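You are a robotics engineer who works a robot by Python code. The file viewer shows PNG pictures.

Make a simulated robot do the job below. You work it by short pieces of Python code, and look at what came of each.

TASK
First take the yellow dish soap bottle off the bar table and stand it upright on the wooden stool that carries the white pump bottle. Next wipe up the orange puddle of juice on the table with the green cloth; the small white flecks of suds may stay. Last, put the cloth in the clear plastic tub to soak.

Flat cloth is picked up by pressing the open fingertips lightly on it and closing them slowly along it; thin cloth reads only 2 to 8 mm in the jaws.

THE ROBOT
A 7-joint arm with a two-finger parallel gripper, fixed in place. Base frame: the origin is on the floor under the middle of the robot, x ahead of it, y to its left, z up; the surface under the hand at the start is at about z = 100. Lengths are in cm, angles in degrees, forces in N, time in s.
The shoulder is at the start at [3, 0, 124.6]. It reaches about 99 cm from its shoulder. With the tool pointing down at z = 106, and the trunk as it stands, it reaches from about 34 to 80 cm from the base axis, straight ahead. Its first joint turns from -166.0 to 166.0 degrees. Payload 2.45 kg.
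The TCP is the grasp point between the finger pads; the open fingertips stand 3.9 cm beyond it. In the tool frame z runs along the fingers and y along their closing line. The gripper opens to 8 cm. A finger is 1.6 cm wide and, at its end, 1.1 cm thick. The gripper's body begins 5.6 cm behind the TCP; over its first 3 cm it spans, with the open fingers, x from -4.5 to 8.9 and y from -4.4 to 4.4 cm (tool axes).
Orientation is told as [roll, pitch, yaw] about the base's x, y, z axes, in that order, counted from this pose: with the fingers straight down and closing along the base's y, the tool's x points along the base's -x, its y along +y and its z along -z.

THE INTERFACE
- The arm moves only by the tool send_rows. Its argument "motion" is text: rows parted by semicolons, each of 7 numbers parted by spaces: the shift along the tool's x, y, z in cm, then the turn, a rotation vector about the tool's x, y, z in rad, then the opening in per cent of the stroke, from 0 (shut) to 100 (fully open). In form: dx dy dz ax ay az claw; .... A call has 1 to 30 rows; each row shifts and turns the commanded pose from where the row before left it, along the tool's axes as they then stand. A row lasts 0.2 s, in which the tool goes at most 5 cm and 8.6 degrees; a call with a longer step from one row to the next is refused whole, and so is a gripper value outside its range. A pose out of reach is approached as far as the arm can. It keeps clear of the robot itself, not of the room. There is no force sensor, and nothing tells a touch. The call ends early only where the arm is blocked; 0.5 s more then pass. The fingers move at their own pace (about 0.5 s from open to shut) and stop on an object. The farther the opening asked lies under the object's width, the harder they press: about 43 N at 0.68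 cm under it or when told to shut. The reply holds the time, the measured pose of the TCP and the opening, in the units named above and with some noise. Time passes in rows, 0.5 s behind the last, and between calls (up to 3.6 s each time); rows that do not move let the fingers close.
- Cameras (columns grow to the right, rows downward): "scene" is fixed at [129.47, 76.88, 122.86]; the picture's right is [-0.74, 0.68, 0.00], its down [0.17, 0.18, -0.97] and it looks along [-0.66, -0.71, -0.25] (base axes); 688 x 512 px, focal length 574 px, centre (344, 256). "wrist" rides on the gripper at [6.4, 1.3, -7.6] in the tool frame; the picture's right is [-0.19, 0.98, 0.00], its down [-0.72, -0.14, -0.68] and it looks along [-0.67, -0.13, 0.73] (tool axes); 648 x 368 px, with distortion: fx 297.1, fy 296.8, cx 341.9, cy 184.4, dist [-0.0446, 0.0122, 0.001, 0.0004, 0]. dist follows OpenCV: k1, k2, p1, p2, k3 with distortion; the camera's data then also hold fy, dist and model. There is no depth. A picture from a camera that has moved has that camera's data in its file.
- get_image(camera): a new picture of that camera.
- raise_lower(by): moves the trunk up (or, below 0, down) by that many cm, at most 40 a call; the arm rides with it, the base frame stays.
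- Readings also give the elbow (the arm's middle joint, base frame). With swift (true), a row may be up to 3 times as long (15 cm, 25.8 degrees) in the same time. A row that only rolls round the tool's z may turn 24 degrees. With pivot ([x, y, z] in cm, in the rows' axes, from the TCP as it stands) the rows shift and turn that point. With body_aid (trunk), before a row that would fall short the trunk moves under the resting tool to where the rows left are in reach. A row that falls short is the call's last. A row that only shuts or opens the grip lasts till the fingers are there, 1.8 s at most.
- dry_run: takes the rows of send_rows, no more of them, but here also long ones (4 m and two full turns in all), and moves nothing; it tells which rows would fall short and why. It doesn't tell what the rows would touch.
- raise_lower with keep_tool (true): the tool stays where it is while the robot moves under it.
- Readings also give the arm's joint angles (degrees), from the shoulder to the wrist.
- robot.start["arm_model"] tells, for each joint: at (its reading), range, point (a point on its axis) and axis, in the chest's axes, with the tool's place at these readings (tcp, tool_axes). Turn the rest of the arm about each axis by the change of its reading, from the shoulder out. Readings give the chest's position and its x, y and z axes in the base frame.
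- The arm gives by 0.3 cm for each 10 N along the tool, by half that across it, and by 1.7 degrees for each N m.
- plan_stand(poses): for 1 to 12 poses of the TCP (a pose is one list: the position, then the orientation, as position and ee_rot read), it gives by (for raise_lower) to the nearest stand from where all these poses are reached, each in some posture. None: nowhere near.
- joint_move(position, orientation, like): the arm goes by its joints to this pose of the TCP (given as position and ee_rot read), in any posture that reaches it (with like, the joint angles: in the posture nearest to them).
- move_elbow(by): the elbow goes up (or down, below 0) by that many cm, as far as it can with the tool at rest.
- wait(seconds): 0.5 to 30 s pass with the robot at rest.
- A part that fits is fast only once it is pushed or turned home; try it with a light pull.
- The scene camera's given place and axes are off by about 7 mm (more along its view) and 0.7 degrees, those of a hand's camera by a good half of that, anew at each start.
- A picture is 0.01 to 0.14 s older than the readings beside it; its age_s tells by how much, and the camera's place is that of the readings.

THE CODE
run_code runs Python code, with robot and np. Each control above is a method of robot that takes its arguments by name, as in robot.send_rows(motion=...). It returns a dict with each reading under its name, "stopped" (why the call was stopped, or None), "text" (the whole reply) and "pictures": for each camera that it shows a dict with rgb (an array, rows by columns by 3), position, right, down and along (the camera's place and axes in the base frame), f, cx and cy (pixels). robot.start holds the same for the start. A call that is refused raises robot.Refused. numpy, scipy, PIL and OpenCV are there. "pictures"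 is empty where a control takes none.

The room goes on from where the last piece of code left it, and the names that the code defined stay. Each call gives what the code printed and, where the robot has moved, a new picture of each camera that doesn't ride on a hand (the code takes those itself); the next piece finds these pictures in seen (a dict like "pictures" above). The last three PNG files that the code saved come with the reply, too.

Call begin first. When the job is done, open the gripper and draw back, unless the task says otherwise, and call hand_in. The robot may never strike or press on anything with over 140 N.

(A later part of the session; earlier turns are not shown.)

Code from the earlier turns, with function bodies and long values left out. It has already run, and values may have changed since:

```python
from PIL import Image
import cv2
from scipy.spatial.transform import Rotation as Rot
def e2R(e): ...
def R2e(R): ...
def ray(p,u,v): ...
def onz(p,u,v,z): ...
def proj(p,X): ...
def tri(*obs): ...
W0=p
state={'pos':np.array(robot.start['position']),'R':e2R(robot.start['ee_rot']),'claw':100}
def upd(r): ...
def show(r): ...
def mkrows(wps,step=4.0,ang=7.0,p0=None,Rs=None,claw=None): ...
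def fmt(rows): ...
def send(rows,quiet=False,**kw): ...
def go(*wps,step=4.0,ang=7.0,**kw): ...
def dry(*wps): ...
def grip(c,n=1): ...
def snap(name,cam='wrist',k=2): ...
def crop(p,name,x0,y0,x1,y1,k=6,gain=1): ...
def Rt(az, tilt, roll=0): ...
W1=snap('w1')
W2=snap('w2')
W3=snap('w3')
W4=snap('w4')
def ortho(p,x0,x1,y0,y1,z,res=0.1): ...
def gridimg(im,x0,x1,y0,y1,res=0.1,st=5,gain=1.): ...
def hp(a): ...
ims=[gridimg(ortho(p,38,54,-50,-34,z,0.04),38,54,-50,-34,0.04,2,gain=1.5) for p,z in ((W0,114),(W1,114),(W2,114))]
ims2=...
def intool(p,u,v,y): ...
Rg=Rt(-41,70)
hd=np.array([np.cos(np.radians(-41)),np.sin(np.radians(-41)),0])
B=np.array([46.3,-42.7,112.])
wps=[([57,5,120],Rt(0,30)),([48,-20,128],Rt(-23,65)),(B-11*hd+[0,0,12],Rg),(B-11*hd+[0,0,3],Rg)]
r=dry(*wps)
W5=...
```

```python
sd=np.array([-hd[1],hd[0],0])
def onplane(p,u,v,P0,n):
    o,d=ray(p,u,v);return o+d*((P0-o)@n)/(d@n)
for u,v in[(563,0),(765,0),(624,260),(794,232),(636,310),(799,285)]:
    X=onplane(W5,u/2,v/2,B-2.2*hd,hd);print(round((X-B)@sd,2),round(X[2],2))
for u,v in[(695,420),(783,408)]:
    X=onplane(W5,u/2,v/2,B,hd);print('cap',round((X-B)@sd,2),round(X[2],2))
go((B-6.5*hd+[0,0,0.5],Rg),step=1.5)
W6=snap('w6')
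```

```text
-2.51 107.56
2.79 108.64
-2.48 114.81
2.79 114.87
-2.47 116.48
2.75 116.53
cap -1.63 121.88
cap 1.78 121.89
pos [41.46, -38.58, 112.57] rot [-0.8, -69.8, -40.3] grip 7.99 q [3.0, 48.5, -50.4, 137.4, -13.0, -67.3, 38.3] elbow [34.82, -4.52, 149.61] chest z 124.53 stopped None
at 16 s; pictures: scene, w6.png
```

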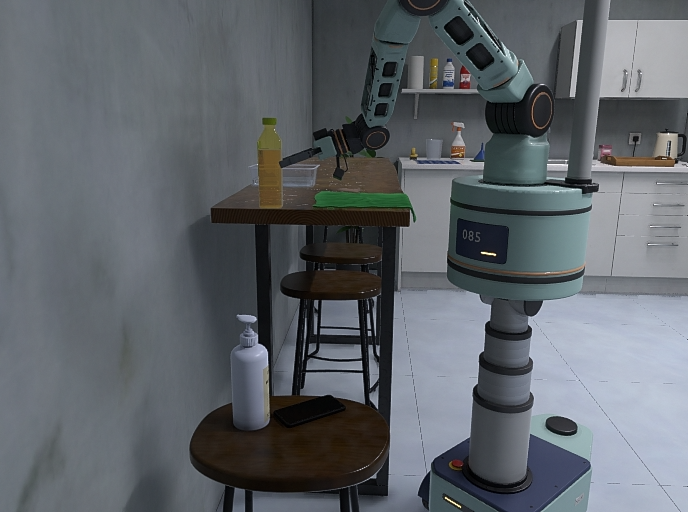

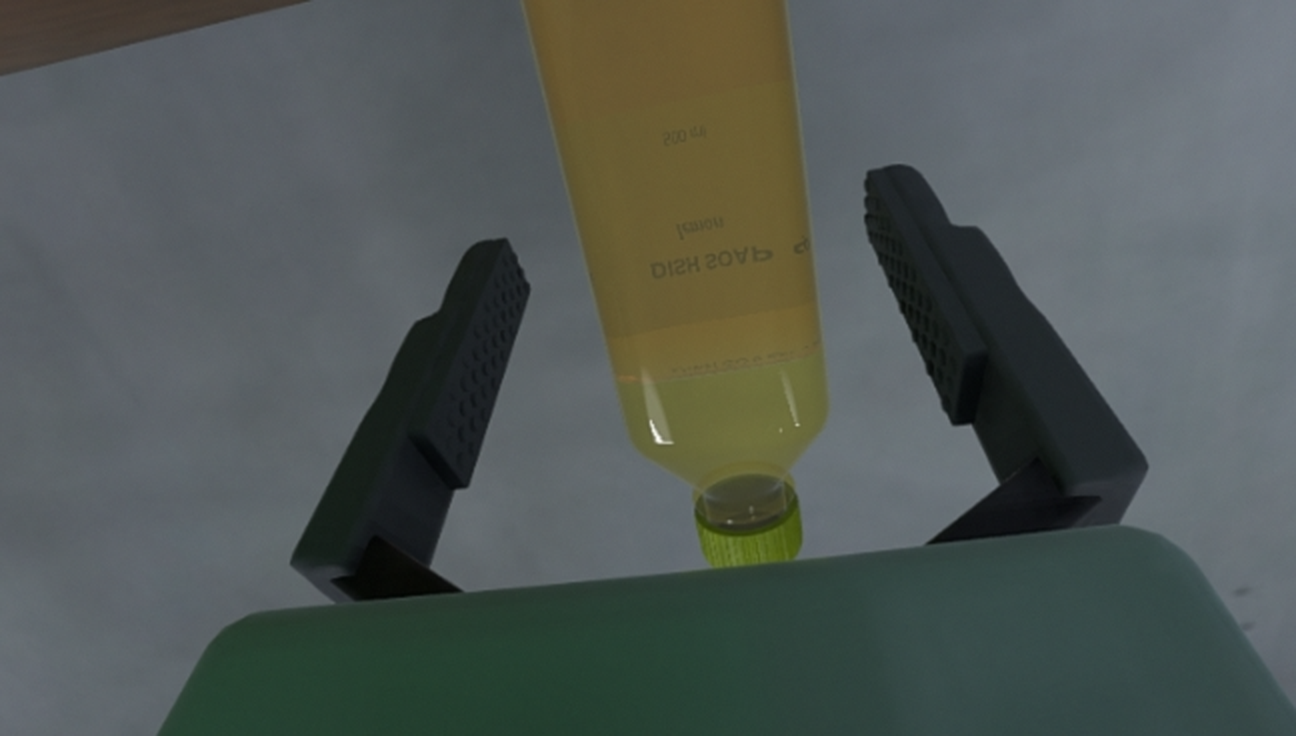

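```python
go((B-0.8*hd+0.1*sd,Rg),step=1.0)
W7=snap('w7')
r=send([[0,0,0,0,0,0,c] for c in (90,82,76,72,68,64,58,52,50,50)]);state['claw']=50
W8=snap('w8')
```

```text
pos [45.98, -42.11, 111.76] rot [0.7, -70.1, -41.5] grip 7.99 q [5.0, 51.8, -48.7, 128.0, -12.5, -62.1, 40.9] elbow [36.0, -5.89, 147.45] chest z 124.51 stopped None
pos [45.79, -42.25, 111.81] rot [0.3, -70.2, -41.3] grip 5.9 q [5.1, 51.8, -48.7, 127.9, -12.5, -61.8, 40.8] elbow [36.0, -5.89, 147.45] chest z 124.5 stopped None
at 22 s; pictures: scene, w7.png, w8.png
```

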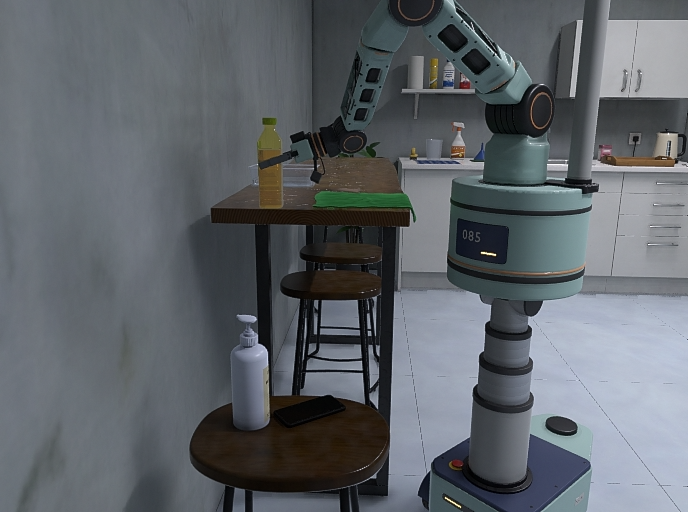

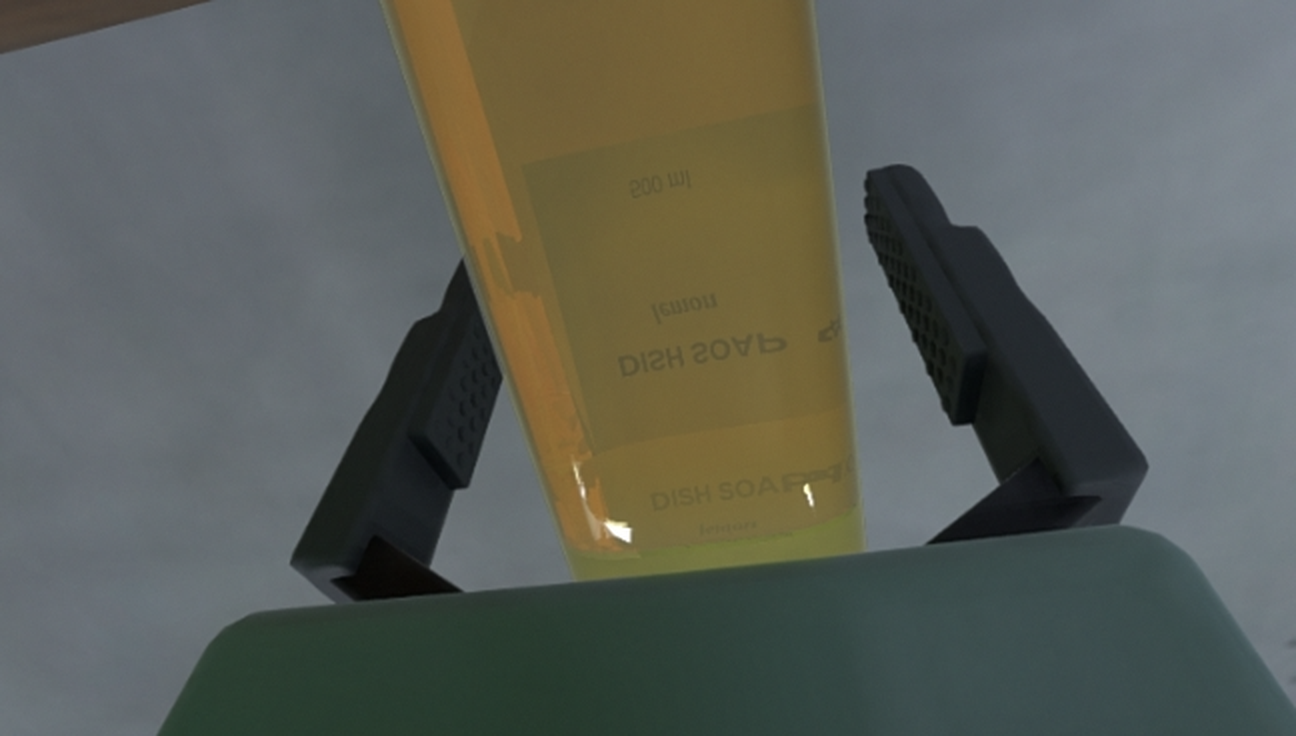

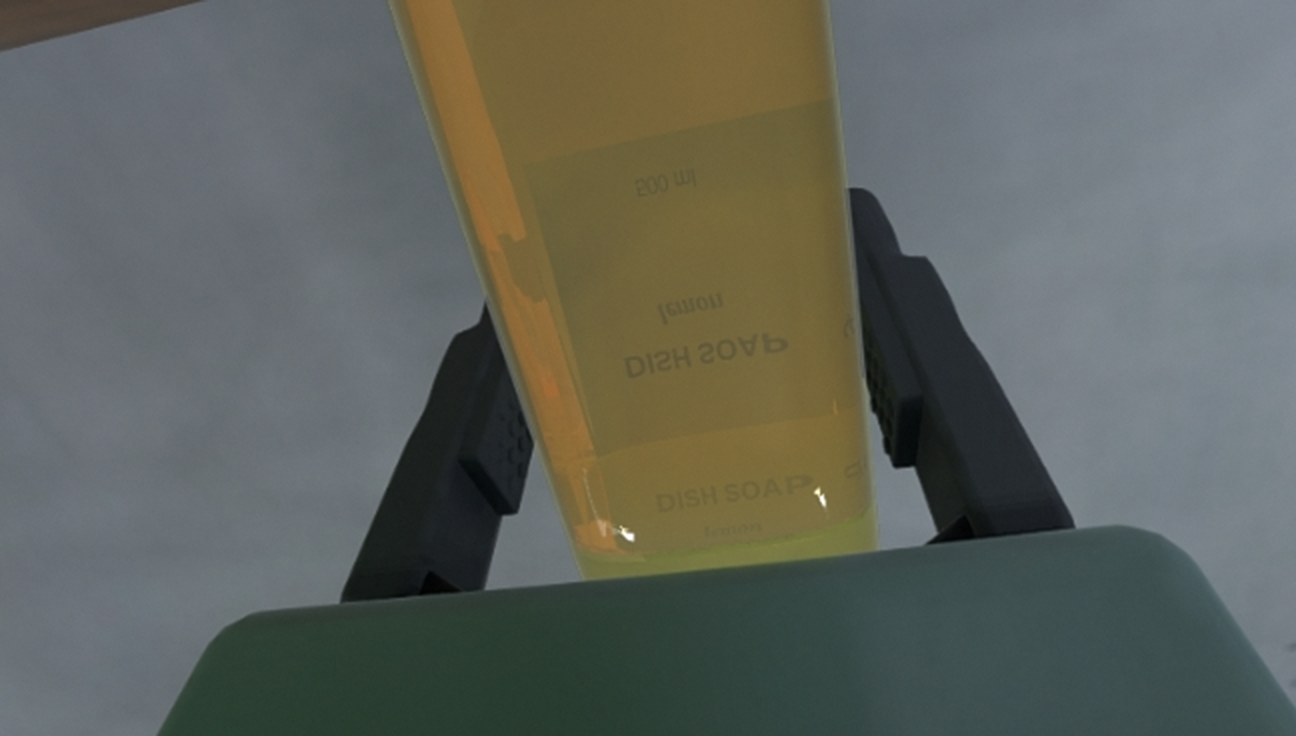

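```python
Rgr=state['R'].copy();Pgr=state['pos'].copy()
go((Pgr+[0,0,2],Rgr),(Pgr+[0,0,8],Rgr),step=1.5)
W9=snap('w9')
S=snap('s',cam='scene');crop(S,'sc',200,70,400,230,k=5,gain=1.3)
def Rz(a):return Rot.from_euler('z',a,degrees=True).as_matrix()
wps=[([56,-25,120],Rz(18)@Rgr),([63,3,120],Rz(45)@Rgr),([65,3.5,95],Rz(45)@Rgr),([65,3.5,72.5],Rz(45)@Rgr)]
r=dry(*wps)
```

```text
pos [45.95, -41.95, 119.75] rot [0.1, -70.0, -41.1] grip 5.9 q [1.4, 39.8, -54.0, 128.7, -20.2, -52.7, 40.7] elbow [30.74, -3.95, 154.2] chest z 124.49 stopped None
every row is in reach
at 23 s; pictures: scene, w9.png, s.png, sc.png
```

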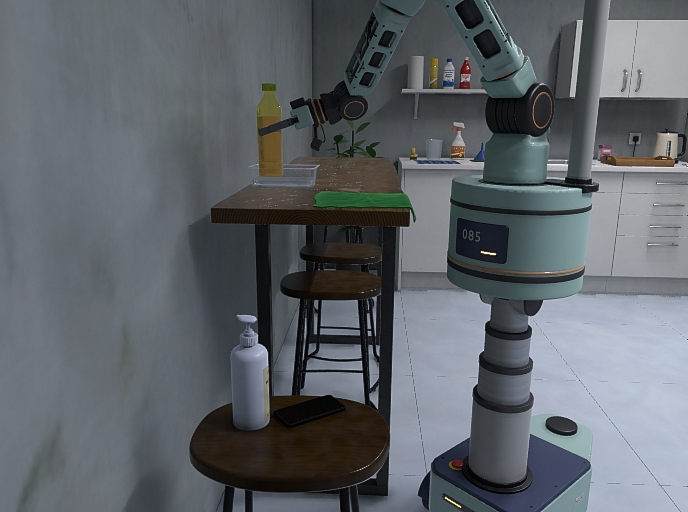

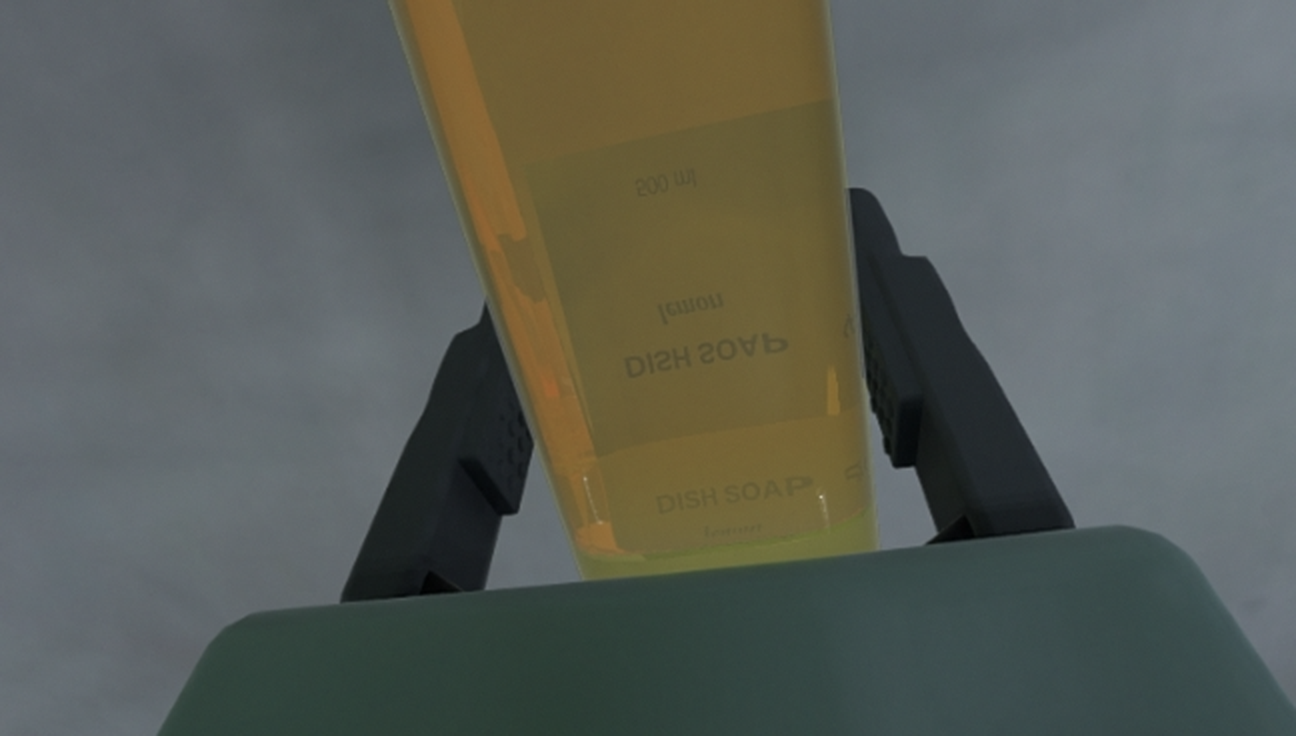

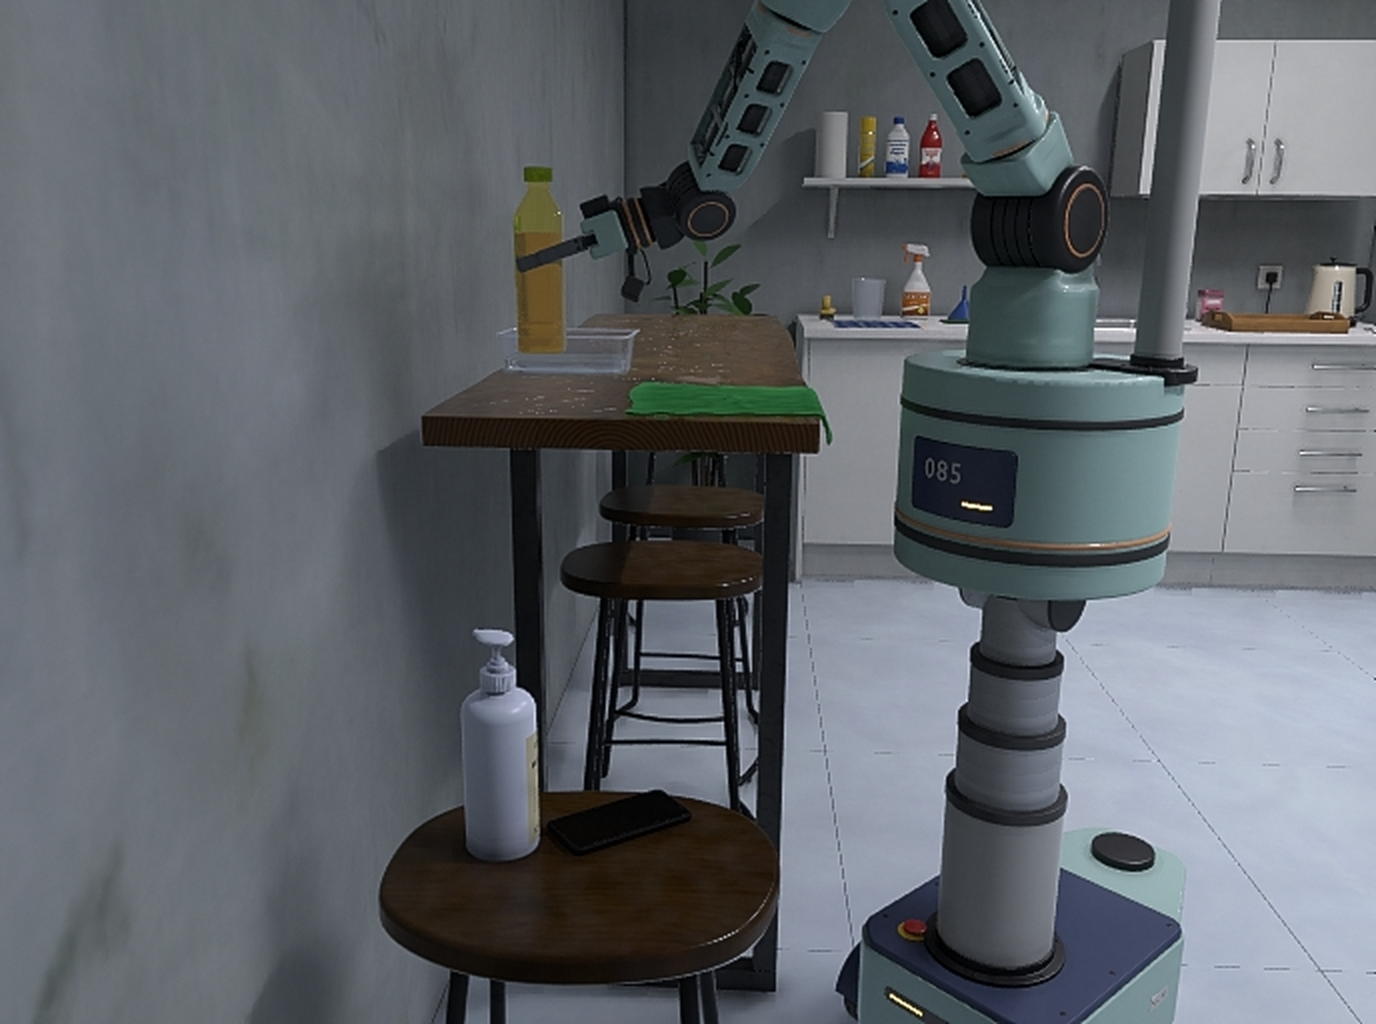

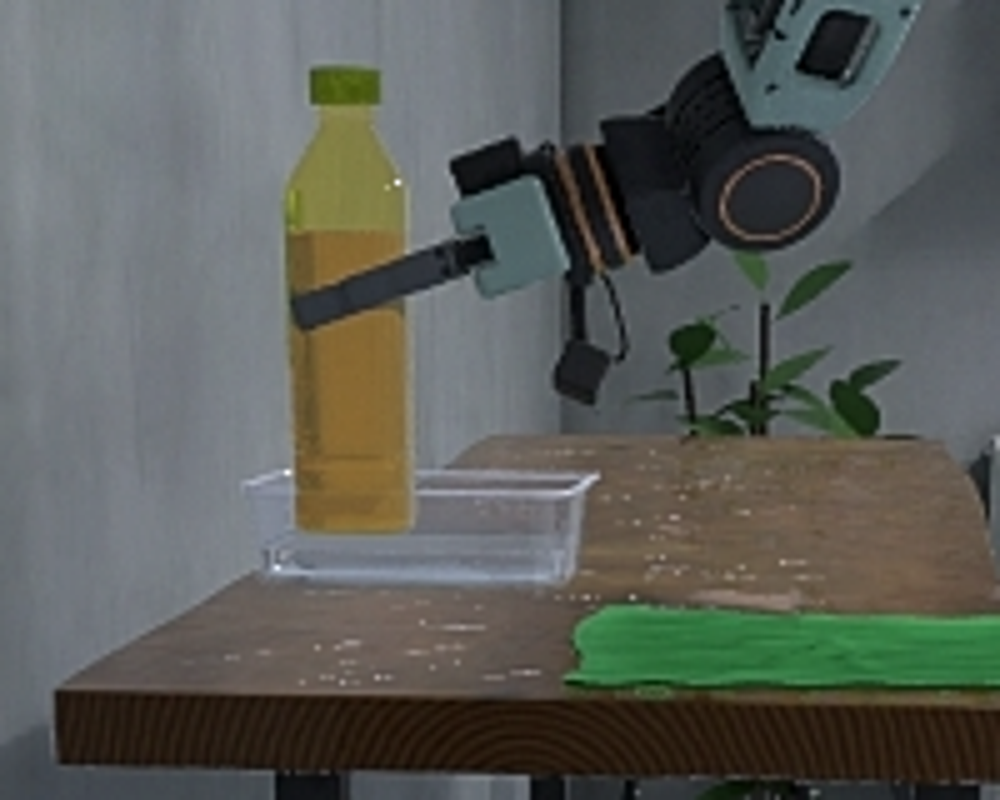

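```python
Rp=Rz(45)@Rgr
go(*wps[:2],step=3,ang=4)
r=robot.raise_lower(by=-15);upd(r);show(r)
go(([65.5,3.3,90],Rp),([65.5,3.3,76.5],Rp),step=2.5)
S1=robot.get_image(camera='scene')['pictures']['scene'];crop(S1,'sc',180,270,480,500,k=4,gain=1.8)
W10=snap('w10')
```

```text
pos [63.1, 2.75, 120.37] rot [0.7, -70.1, 3.1] grip 5.9 q [-38.4, 33.2, -42.7, 128.8, -13.6, -47.7, 29.2] elbow [24.07, 13.17, 157.17] chest z 124.53 stopped None
pos [62.94, 2.81, 105.34] rot [0.7, -70.1, 3.2] grip 5.9 q [-38.2, 32.9, -42.5, 128.8, -13.6, -47.5, 29.0] elbow [23.98, 12.97, 142.1] chest z 109.65 stopped None
pos [65.59, 3.16, 76.56] rot [-0.2, -70.3, 4.3] grip 5.9 q [-28.8, 75.0, -28.5, 111.1, 5.2, -69.1, 29.5] elbow [39.07, 17.88, 116.8] chest z 109.65 stopped None
at 33 s; pictures: scene, sc.png, w10.png
```

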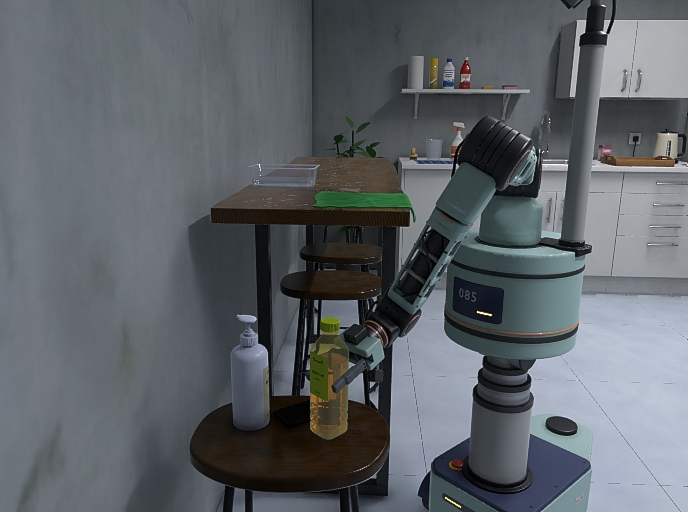

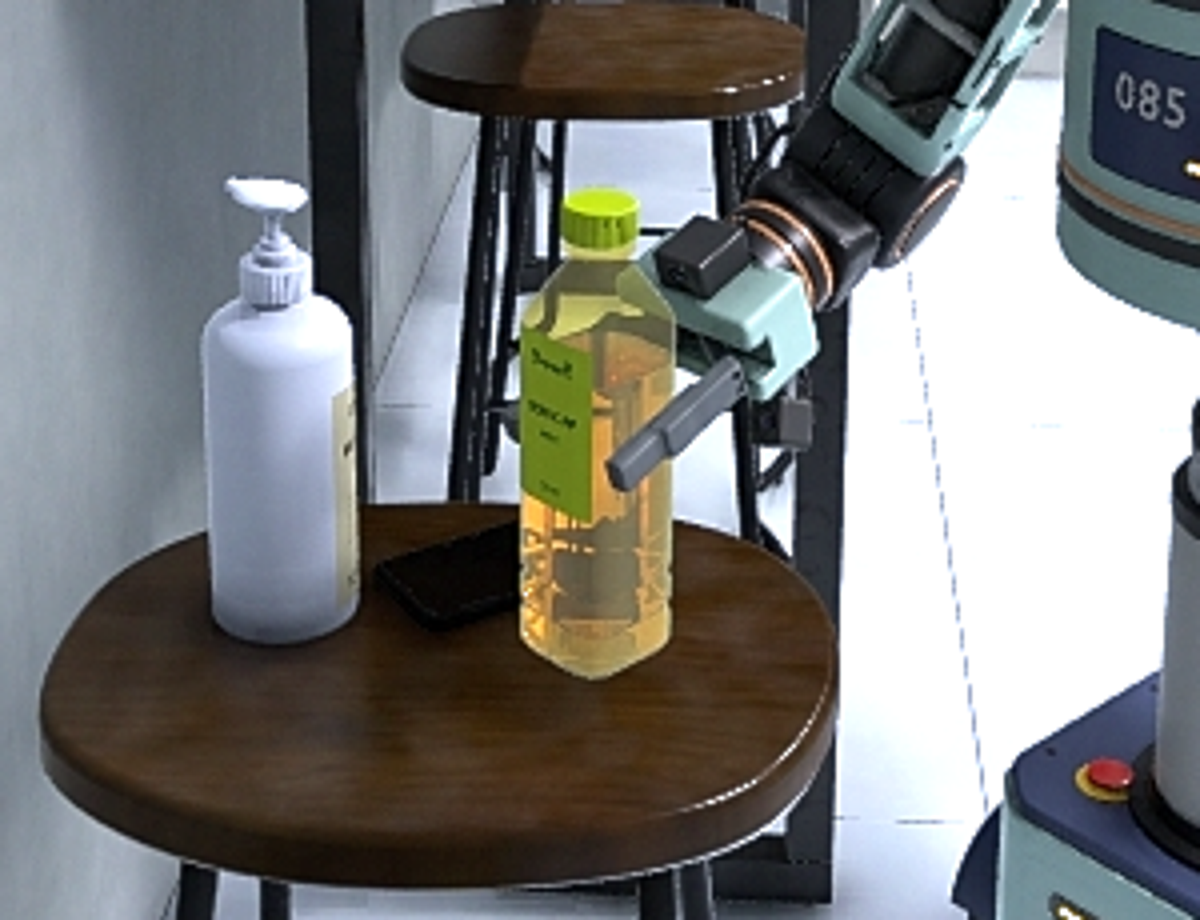

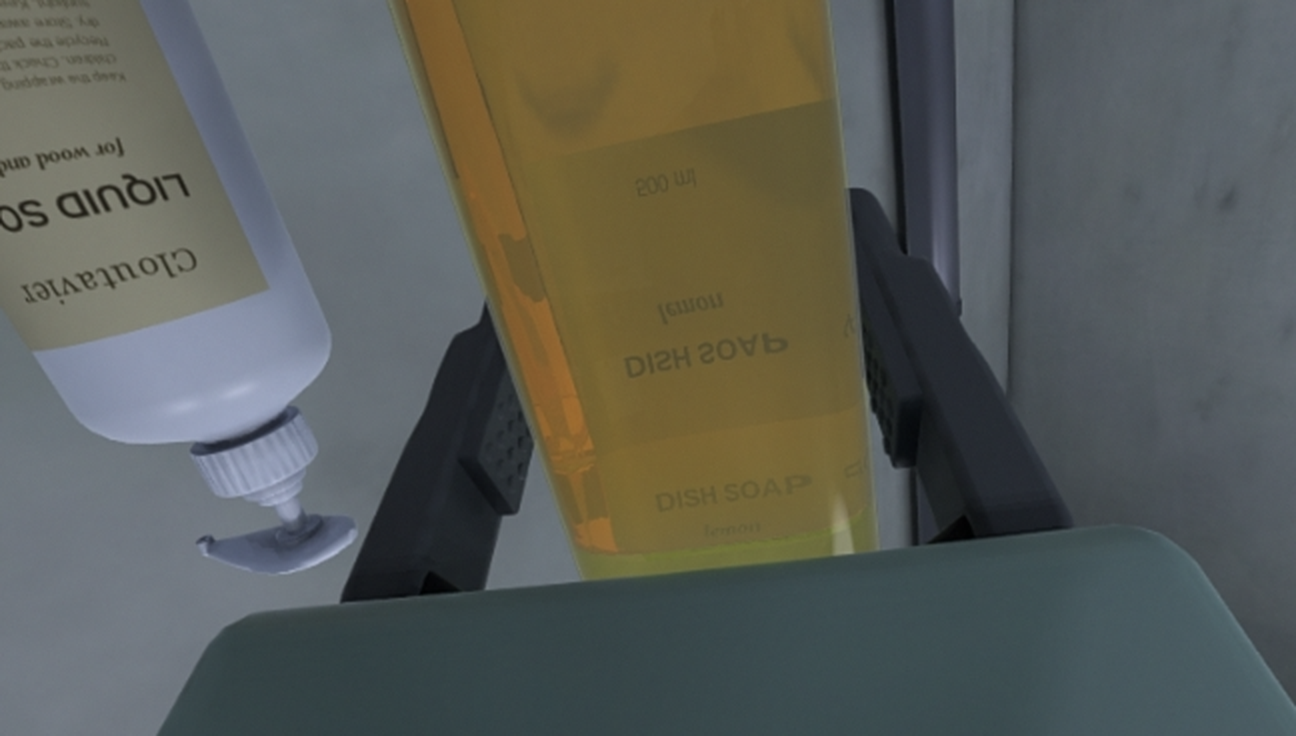

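```python
go(([65.5,3.3,73.8],Rp),step=1)
def rel(d,n=1,quiet=False,R=None):
    R=state['R'] if R is None else R
    return send([list(R.T@np.array(d,float)/n)+[0,0,0,state['claw']]]*n,quiet=quiet)
z0=state['pos'][2];zc=z0
for i in range(6):
    r=rel([0,0,-0.3],quiet=True);zc-=0.3
    print(round(zc,2),r['position'],r['ee_rot'],r['grip_width'])
    if r['position'][2]-zc>0.3:break
S1=robot.get_image(camera='scene')['pictures']['scene'];crop(S1,'sc',180,270,480,500,k=4,gain=1.8)
W11=snap('w11')
```

```text
pos [65.36, 3.43, 74.0] rot [0.1, -70.4, 4.0] grip 5.9 q [-28.7, 78.0, -27.9, 108.9, 6.7, -69.7, 29.5] elbow [39.23, 17.47, 114.37] chest z 109.26 stopped None
73.7 [65.36, 3.43, 74.0] [0.1, -70.4, 3.9] 5.9
73.4 [65.44, 3.3, 74.01] [1.1, -70.8, 3.1] 5.9
at 36 s; pictures: scene, sc.png, w11.png
```

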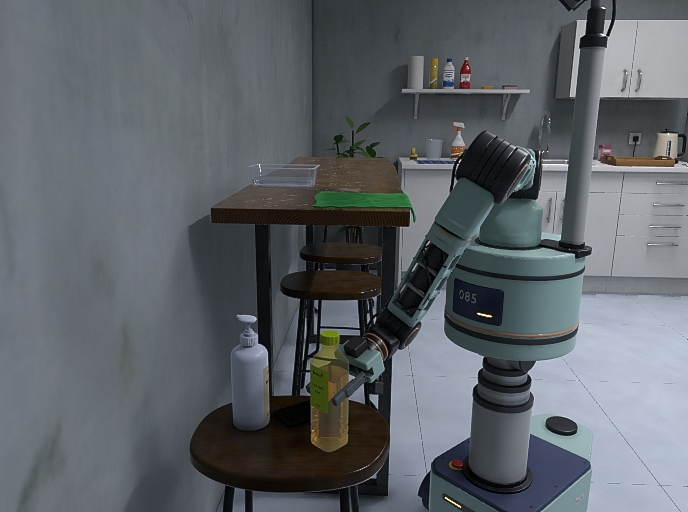

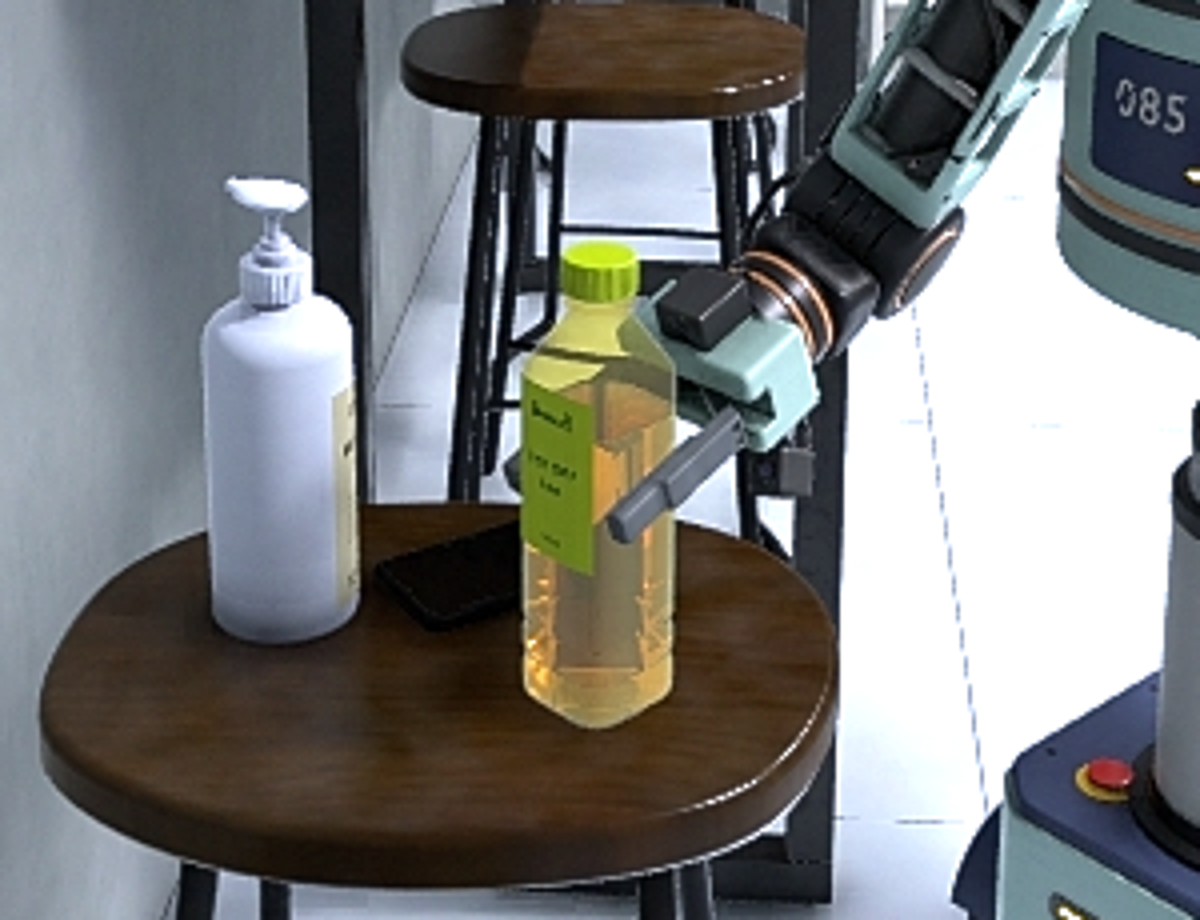

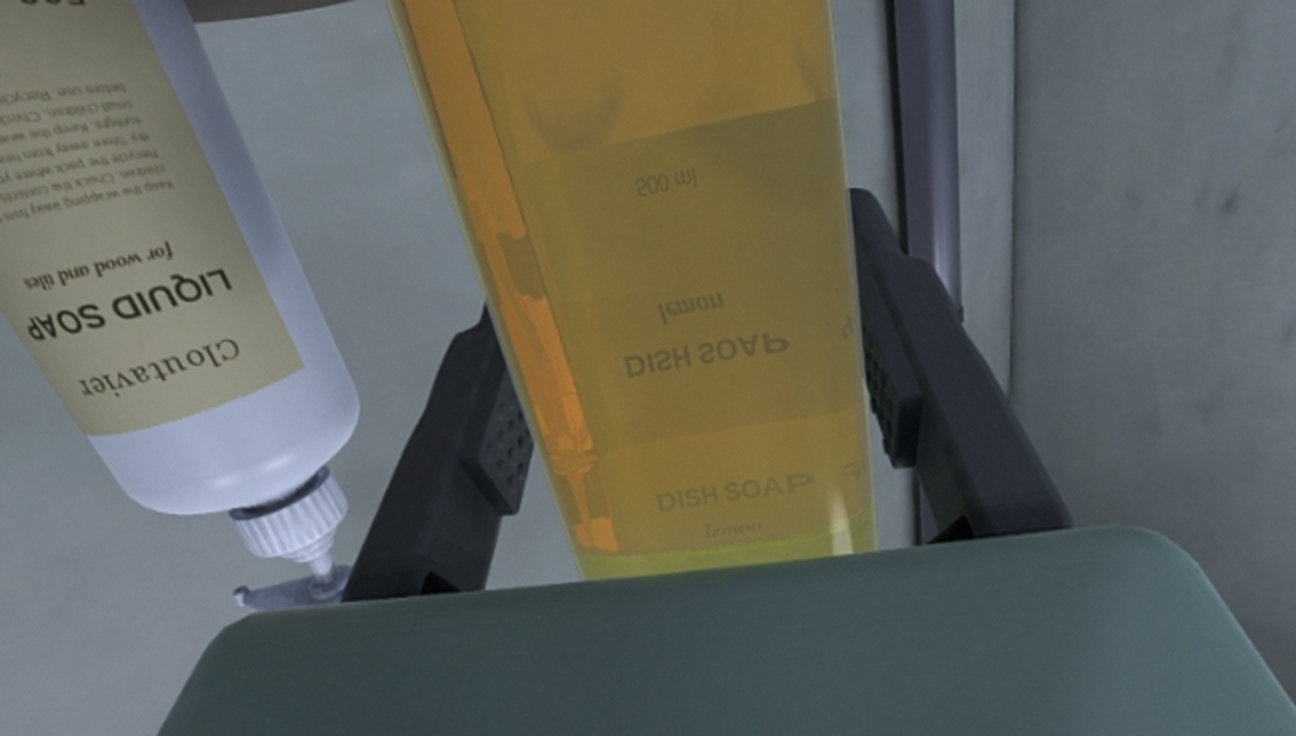

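```python
print(state['last']['text'])
# seat far rim seen at a grazing angle
out=[(200,22),(240,19),(290,12),(335,2)]
for z in (60,61,62,63): print(z,[onz(W11,u/2,v/2,z)[:2] for u,v in out])
print(W11['position'])
# scene camera: bottle's near bottom corner against its known place
R=state['R'];P=state['pos']
print('corner pred',proj(S1,[P+[0.8+2.6,2.6,-11.8]]), 'seen',180+598/4,270+728/4)
print('cap pred',proj(S1,[P+[0.8,0,10.4]]), 'seen',180+600/4,270+252/4)
for z in (61,62,63):
    X=onz(W3,673/2,240/2,z);X2=onz(W3,604/2,241/2,z)
    print(z,proj(S1,[X,X2]),'seen',180+432/4,270+615/4,180+374/4,270+568/4)
crop(W11,'c',60,0,220,40,k=6,gain=1.5)
```

```text
clock: 35.6
position: [65.44, 3.3, 74.01]
ee_rot: [1.1, -70.8, 3.1]
grip_width: 5.9
joint angles: [-28.4, 78.1, -27.7, 108.6, 6.8, -69.9, 29.6]
elbow: [39.56, 17.68, 114.29]
joints allow a turn about the tool's z of: [260.0, -260.0]
trunk travel left (down, up): [-12.1, 41.9]
chest position: [-0.07, -0.02, 109.21]
chest axes: [[1.0, 0.0001, 0.0009], [-0.0001, 1.0, 0.0001], [-0.0009, -0.0001, 1.0]]
60 [array([ 94.38, -22.04]), array([ 95.69, -20.49]), array([ 96.79, -18.  ]), array([ 97.08, -15.23])]
61 [array([ 90.71, -19.54]), array([ 91.89, -18.14]), array([ 92.89, -15.89]), array([ 93.15, -13.38])]
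62 [array([ 87.04, -17.04]), array([ 88.09, -15.79]), array([ 88.99, -13.78]), array([ 89.22, -11.54])]
63 [array([ 83.37, -14.54]), array([ 84.29, -13.44]), array([ 85.08, -11.67]), array([85.29, -9.7 ])]
[56.16  3.96 70.41]
corner pred [[325.63 448.29]] seen 329.5 452.0
cap pred [[326.14 327.76]] seen 330.0 333.0
61 [[282.77 430.77]
 [266.79 415.08]] seen 288.0 423.75 273.5 412.0
62 [[284.09 425.99]
 [268.28 410.76]] seen 288.0 423.75 273.5 412.0
63 [[285.41 421.2 ]
 [269.77 406.42]] seen 288.0 423.75 273.5 412.0
at 36 s; pictures: c.png
```

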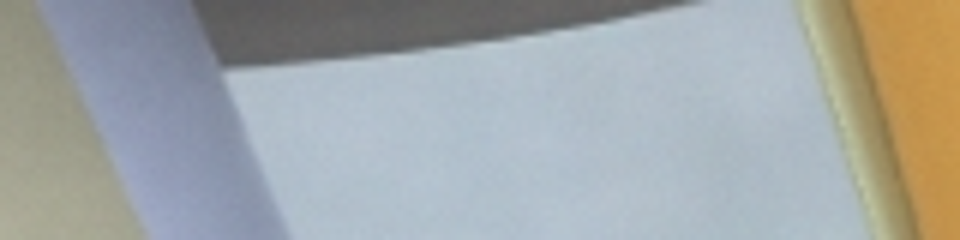

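```python
rel([0,0,0.45])
send([[0,0,0,0,0,0,c] for c in (62,68,71,74,77,81,86,93,100,100)]);state['claw']=100
W12=snap('w12')
S1=robot.get_image(camera='scene')['pictures']['scene'];crop(S1,'sc',180,270,480,500,k=4,gain=1.8)
```

```text
pos [65.45, 3.31, 74.02] rot [0.9, -70.6, 3.2] grip 5.9 q [-28.4, 78.0, -27.7, 108.8, 6.8, -69.9, 29.5] elbow [39.56, 17.68, 114.29] chest z 109.31 stopped None
pos [65.48, 3.47, 73.65] rot [0.9, -70.0, 3.1] grip 7.95 q [-28.4, 78.1, -27.5, 108.5, 6.7, -69.3, 29.5] elbow [39.45, 17.45, 114.16] chest z 109.33 stopped None
at 39 s; pictures: scene, w12.png, sc.png
```

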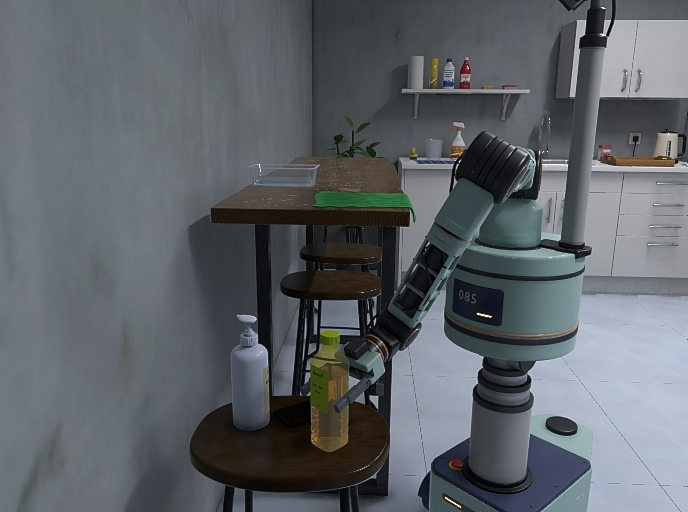

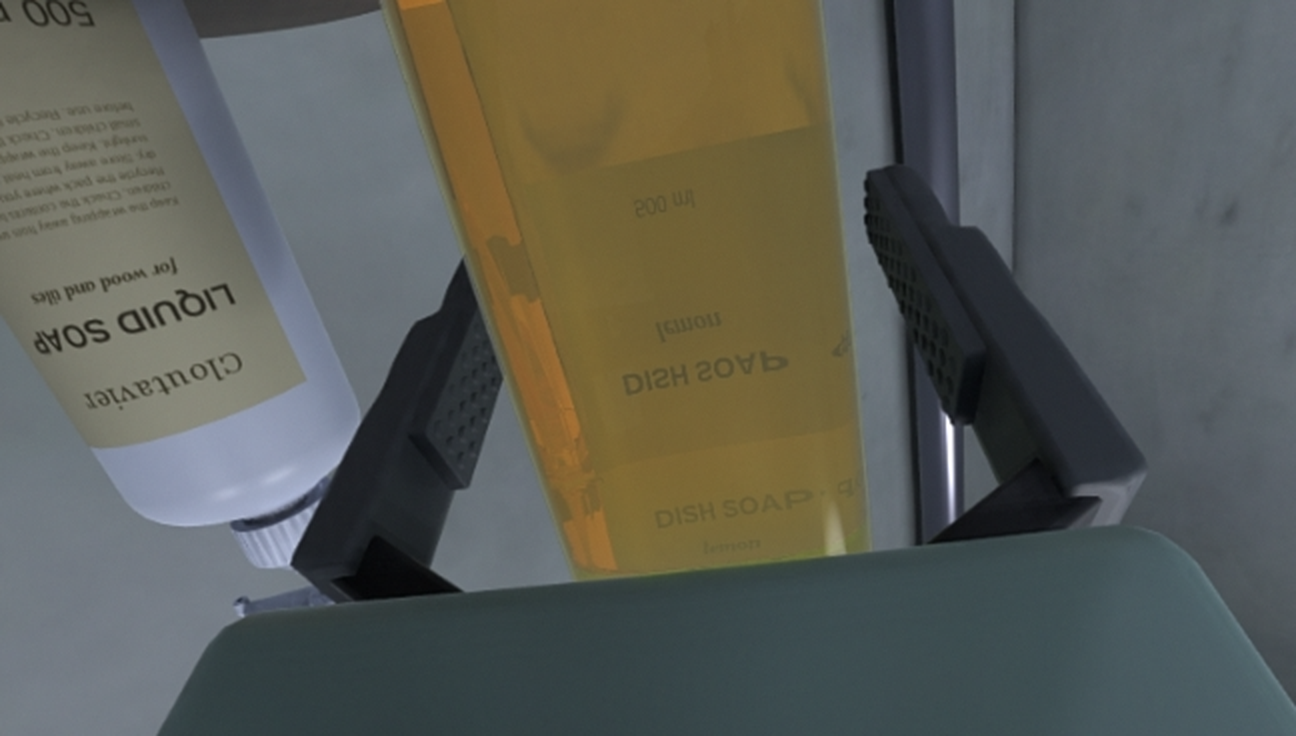

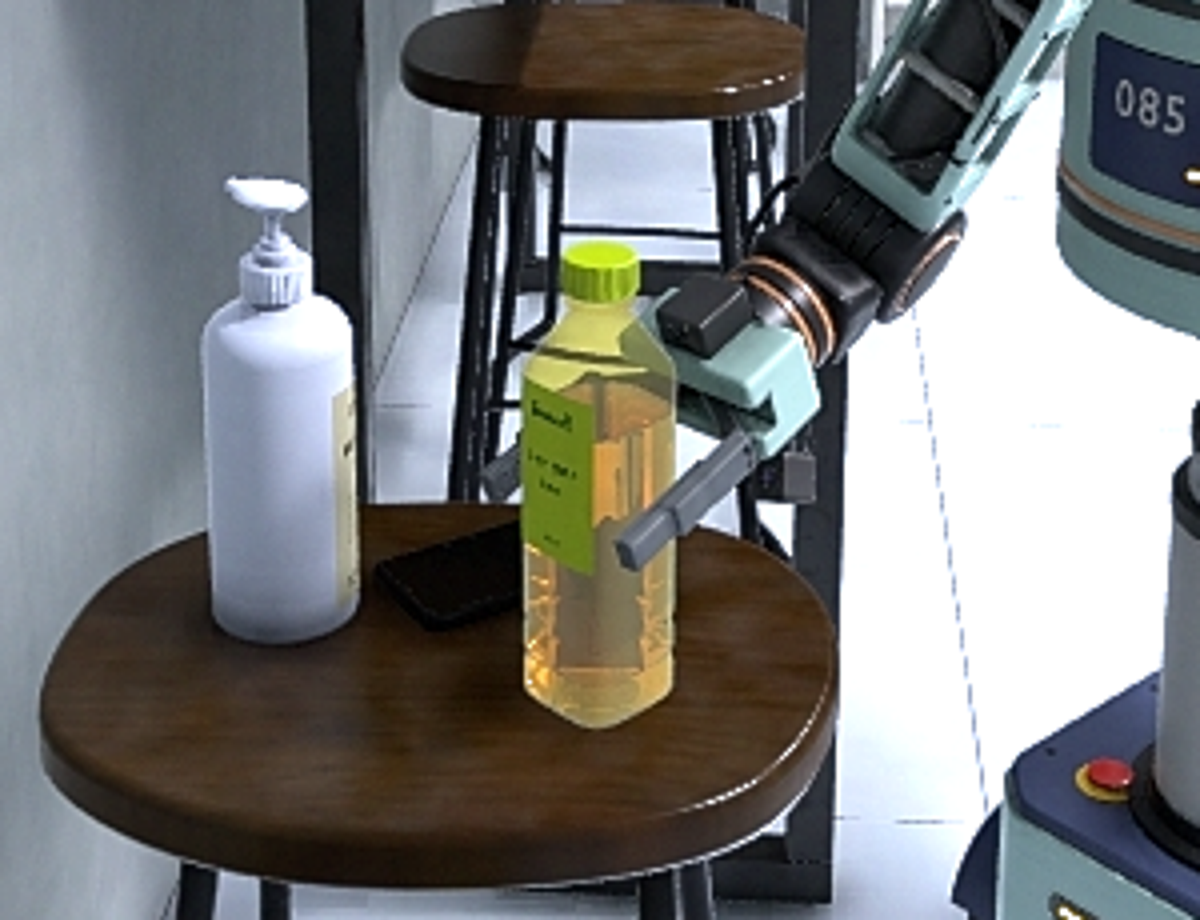

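```python
send([[0,0,-1.5,0,0,0,100]]*7)
go(([56,3,96],Rt(4,55)),step=3)
r=robot.raise_lower(by=20);upd(r);show(r)
wps=[([50,-5,128],Rt(-10,10)),([30,-30,134],Rt(-45,-15)),([17,-36,134],Rt(-56,-22))]
r=dry(*wps)
if 'every row' in r['text']:
    go(*wps)
    W13=snap('w13')
```

```text
pos [55.53, 2.63, 77.2] rot [0.9, -70.0, 3.1] grip 7.95 q [-31.5, 73.5, -26.8, 127.4, 7.6, -82.8, 30.2] elbow [38.1, 19.55, 117.25] chest z 109.27 stopped None
pos [56.1, 3.18, 95.77] rot [-0.3, -55.2, 4.2] grip 7.95 q [-38.3, 36.2, -39.8, 136.5, -17.4, -44.2, 31.3] elbow [25.46, 14.34, 139.87] chest z 109.12 stopped None
pos [55.9, 3.13, 115.76] rot [-0.2, -55.1, 4.1] grip 7.95 q [-38.5, 36.1, -40.1, 136.5, -17.6, -44.2, 31.5] elbow [25.0, 14.19, 160.07] chest z 129.16 stopped None
every row is in reach
pos [17.09, -36.04, 134.04] rot [0.0, 21.9, -56.1] grip 7.95 q [52.6, 11.7, -16.1, 108.7, -1.6, 81.4, -12.5] elbow [9.61, -10.19, 168.02] chest z 129.23 stopped None
at 52 s; pictures: scene, w13.png
```

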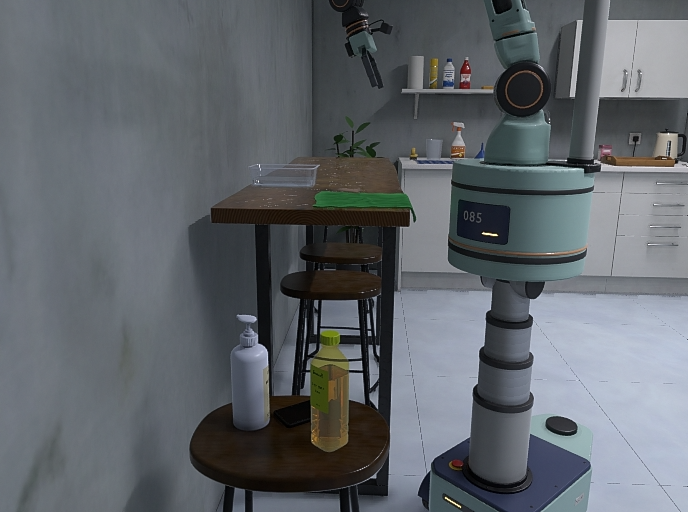

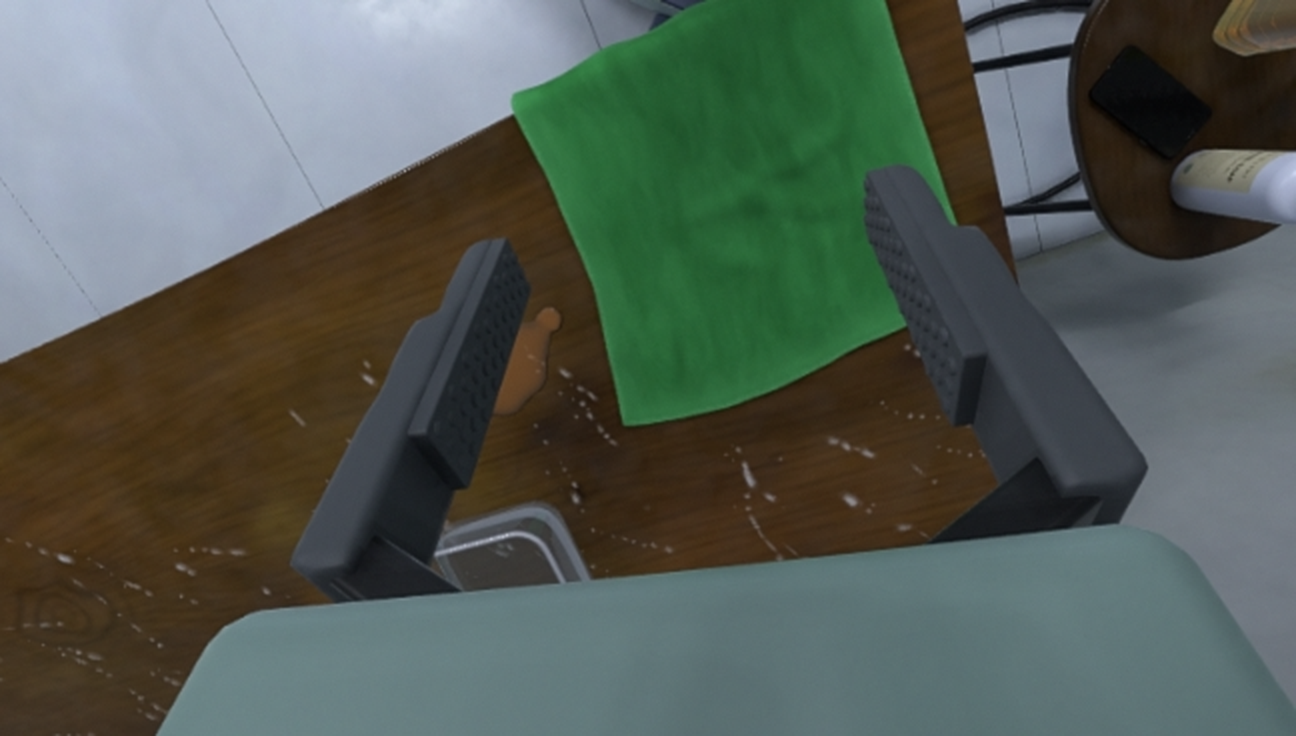

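```python
go(([8,-62,134],Rt(-70,-18)))
W14=snap('w14')
box=(-15,50,-100,-10)
Image.fromarray(np.hstack([gridimg(ortho(p,*box,100.0,0.12),*box,0.12,gain=1.5) for p in (W1,W13,W14)])).save('o.png')
```

```text
pos [7.91, -61.9, 133.72] rot [0.4, 18.0, -69.7] grip 7.95 q [74.0, 44.8, -21.3, 57.0, 8.7, 97.4, -22.0] elbow [10.27, -30.56, 155.4] chest z 129.23 stopped None
at 54 s; pictures: scene, w14.png, o.png
```

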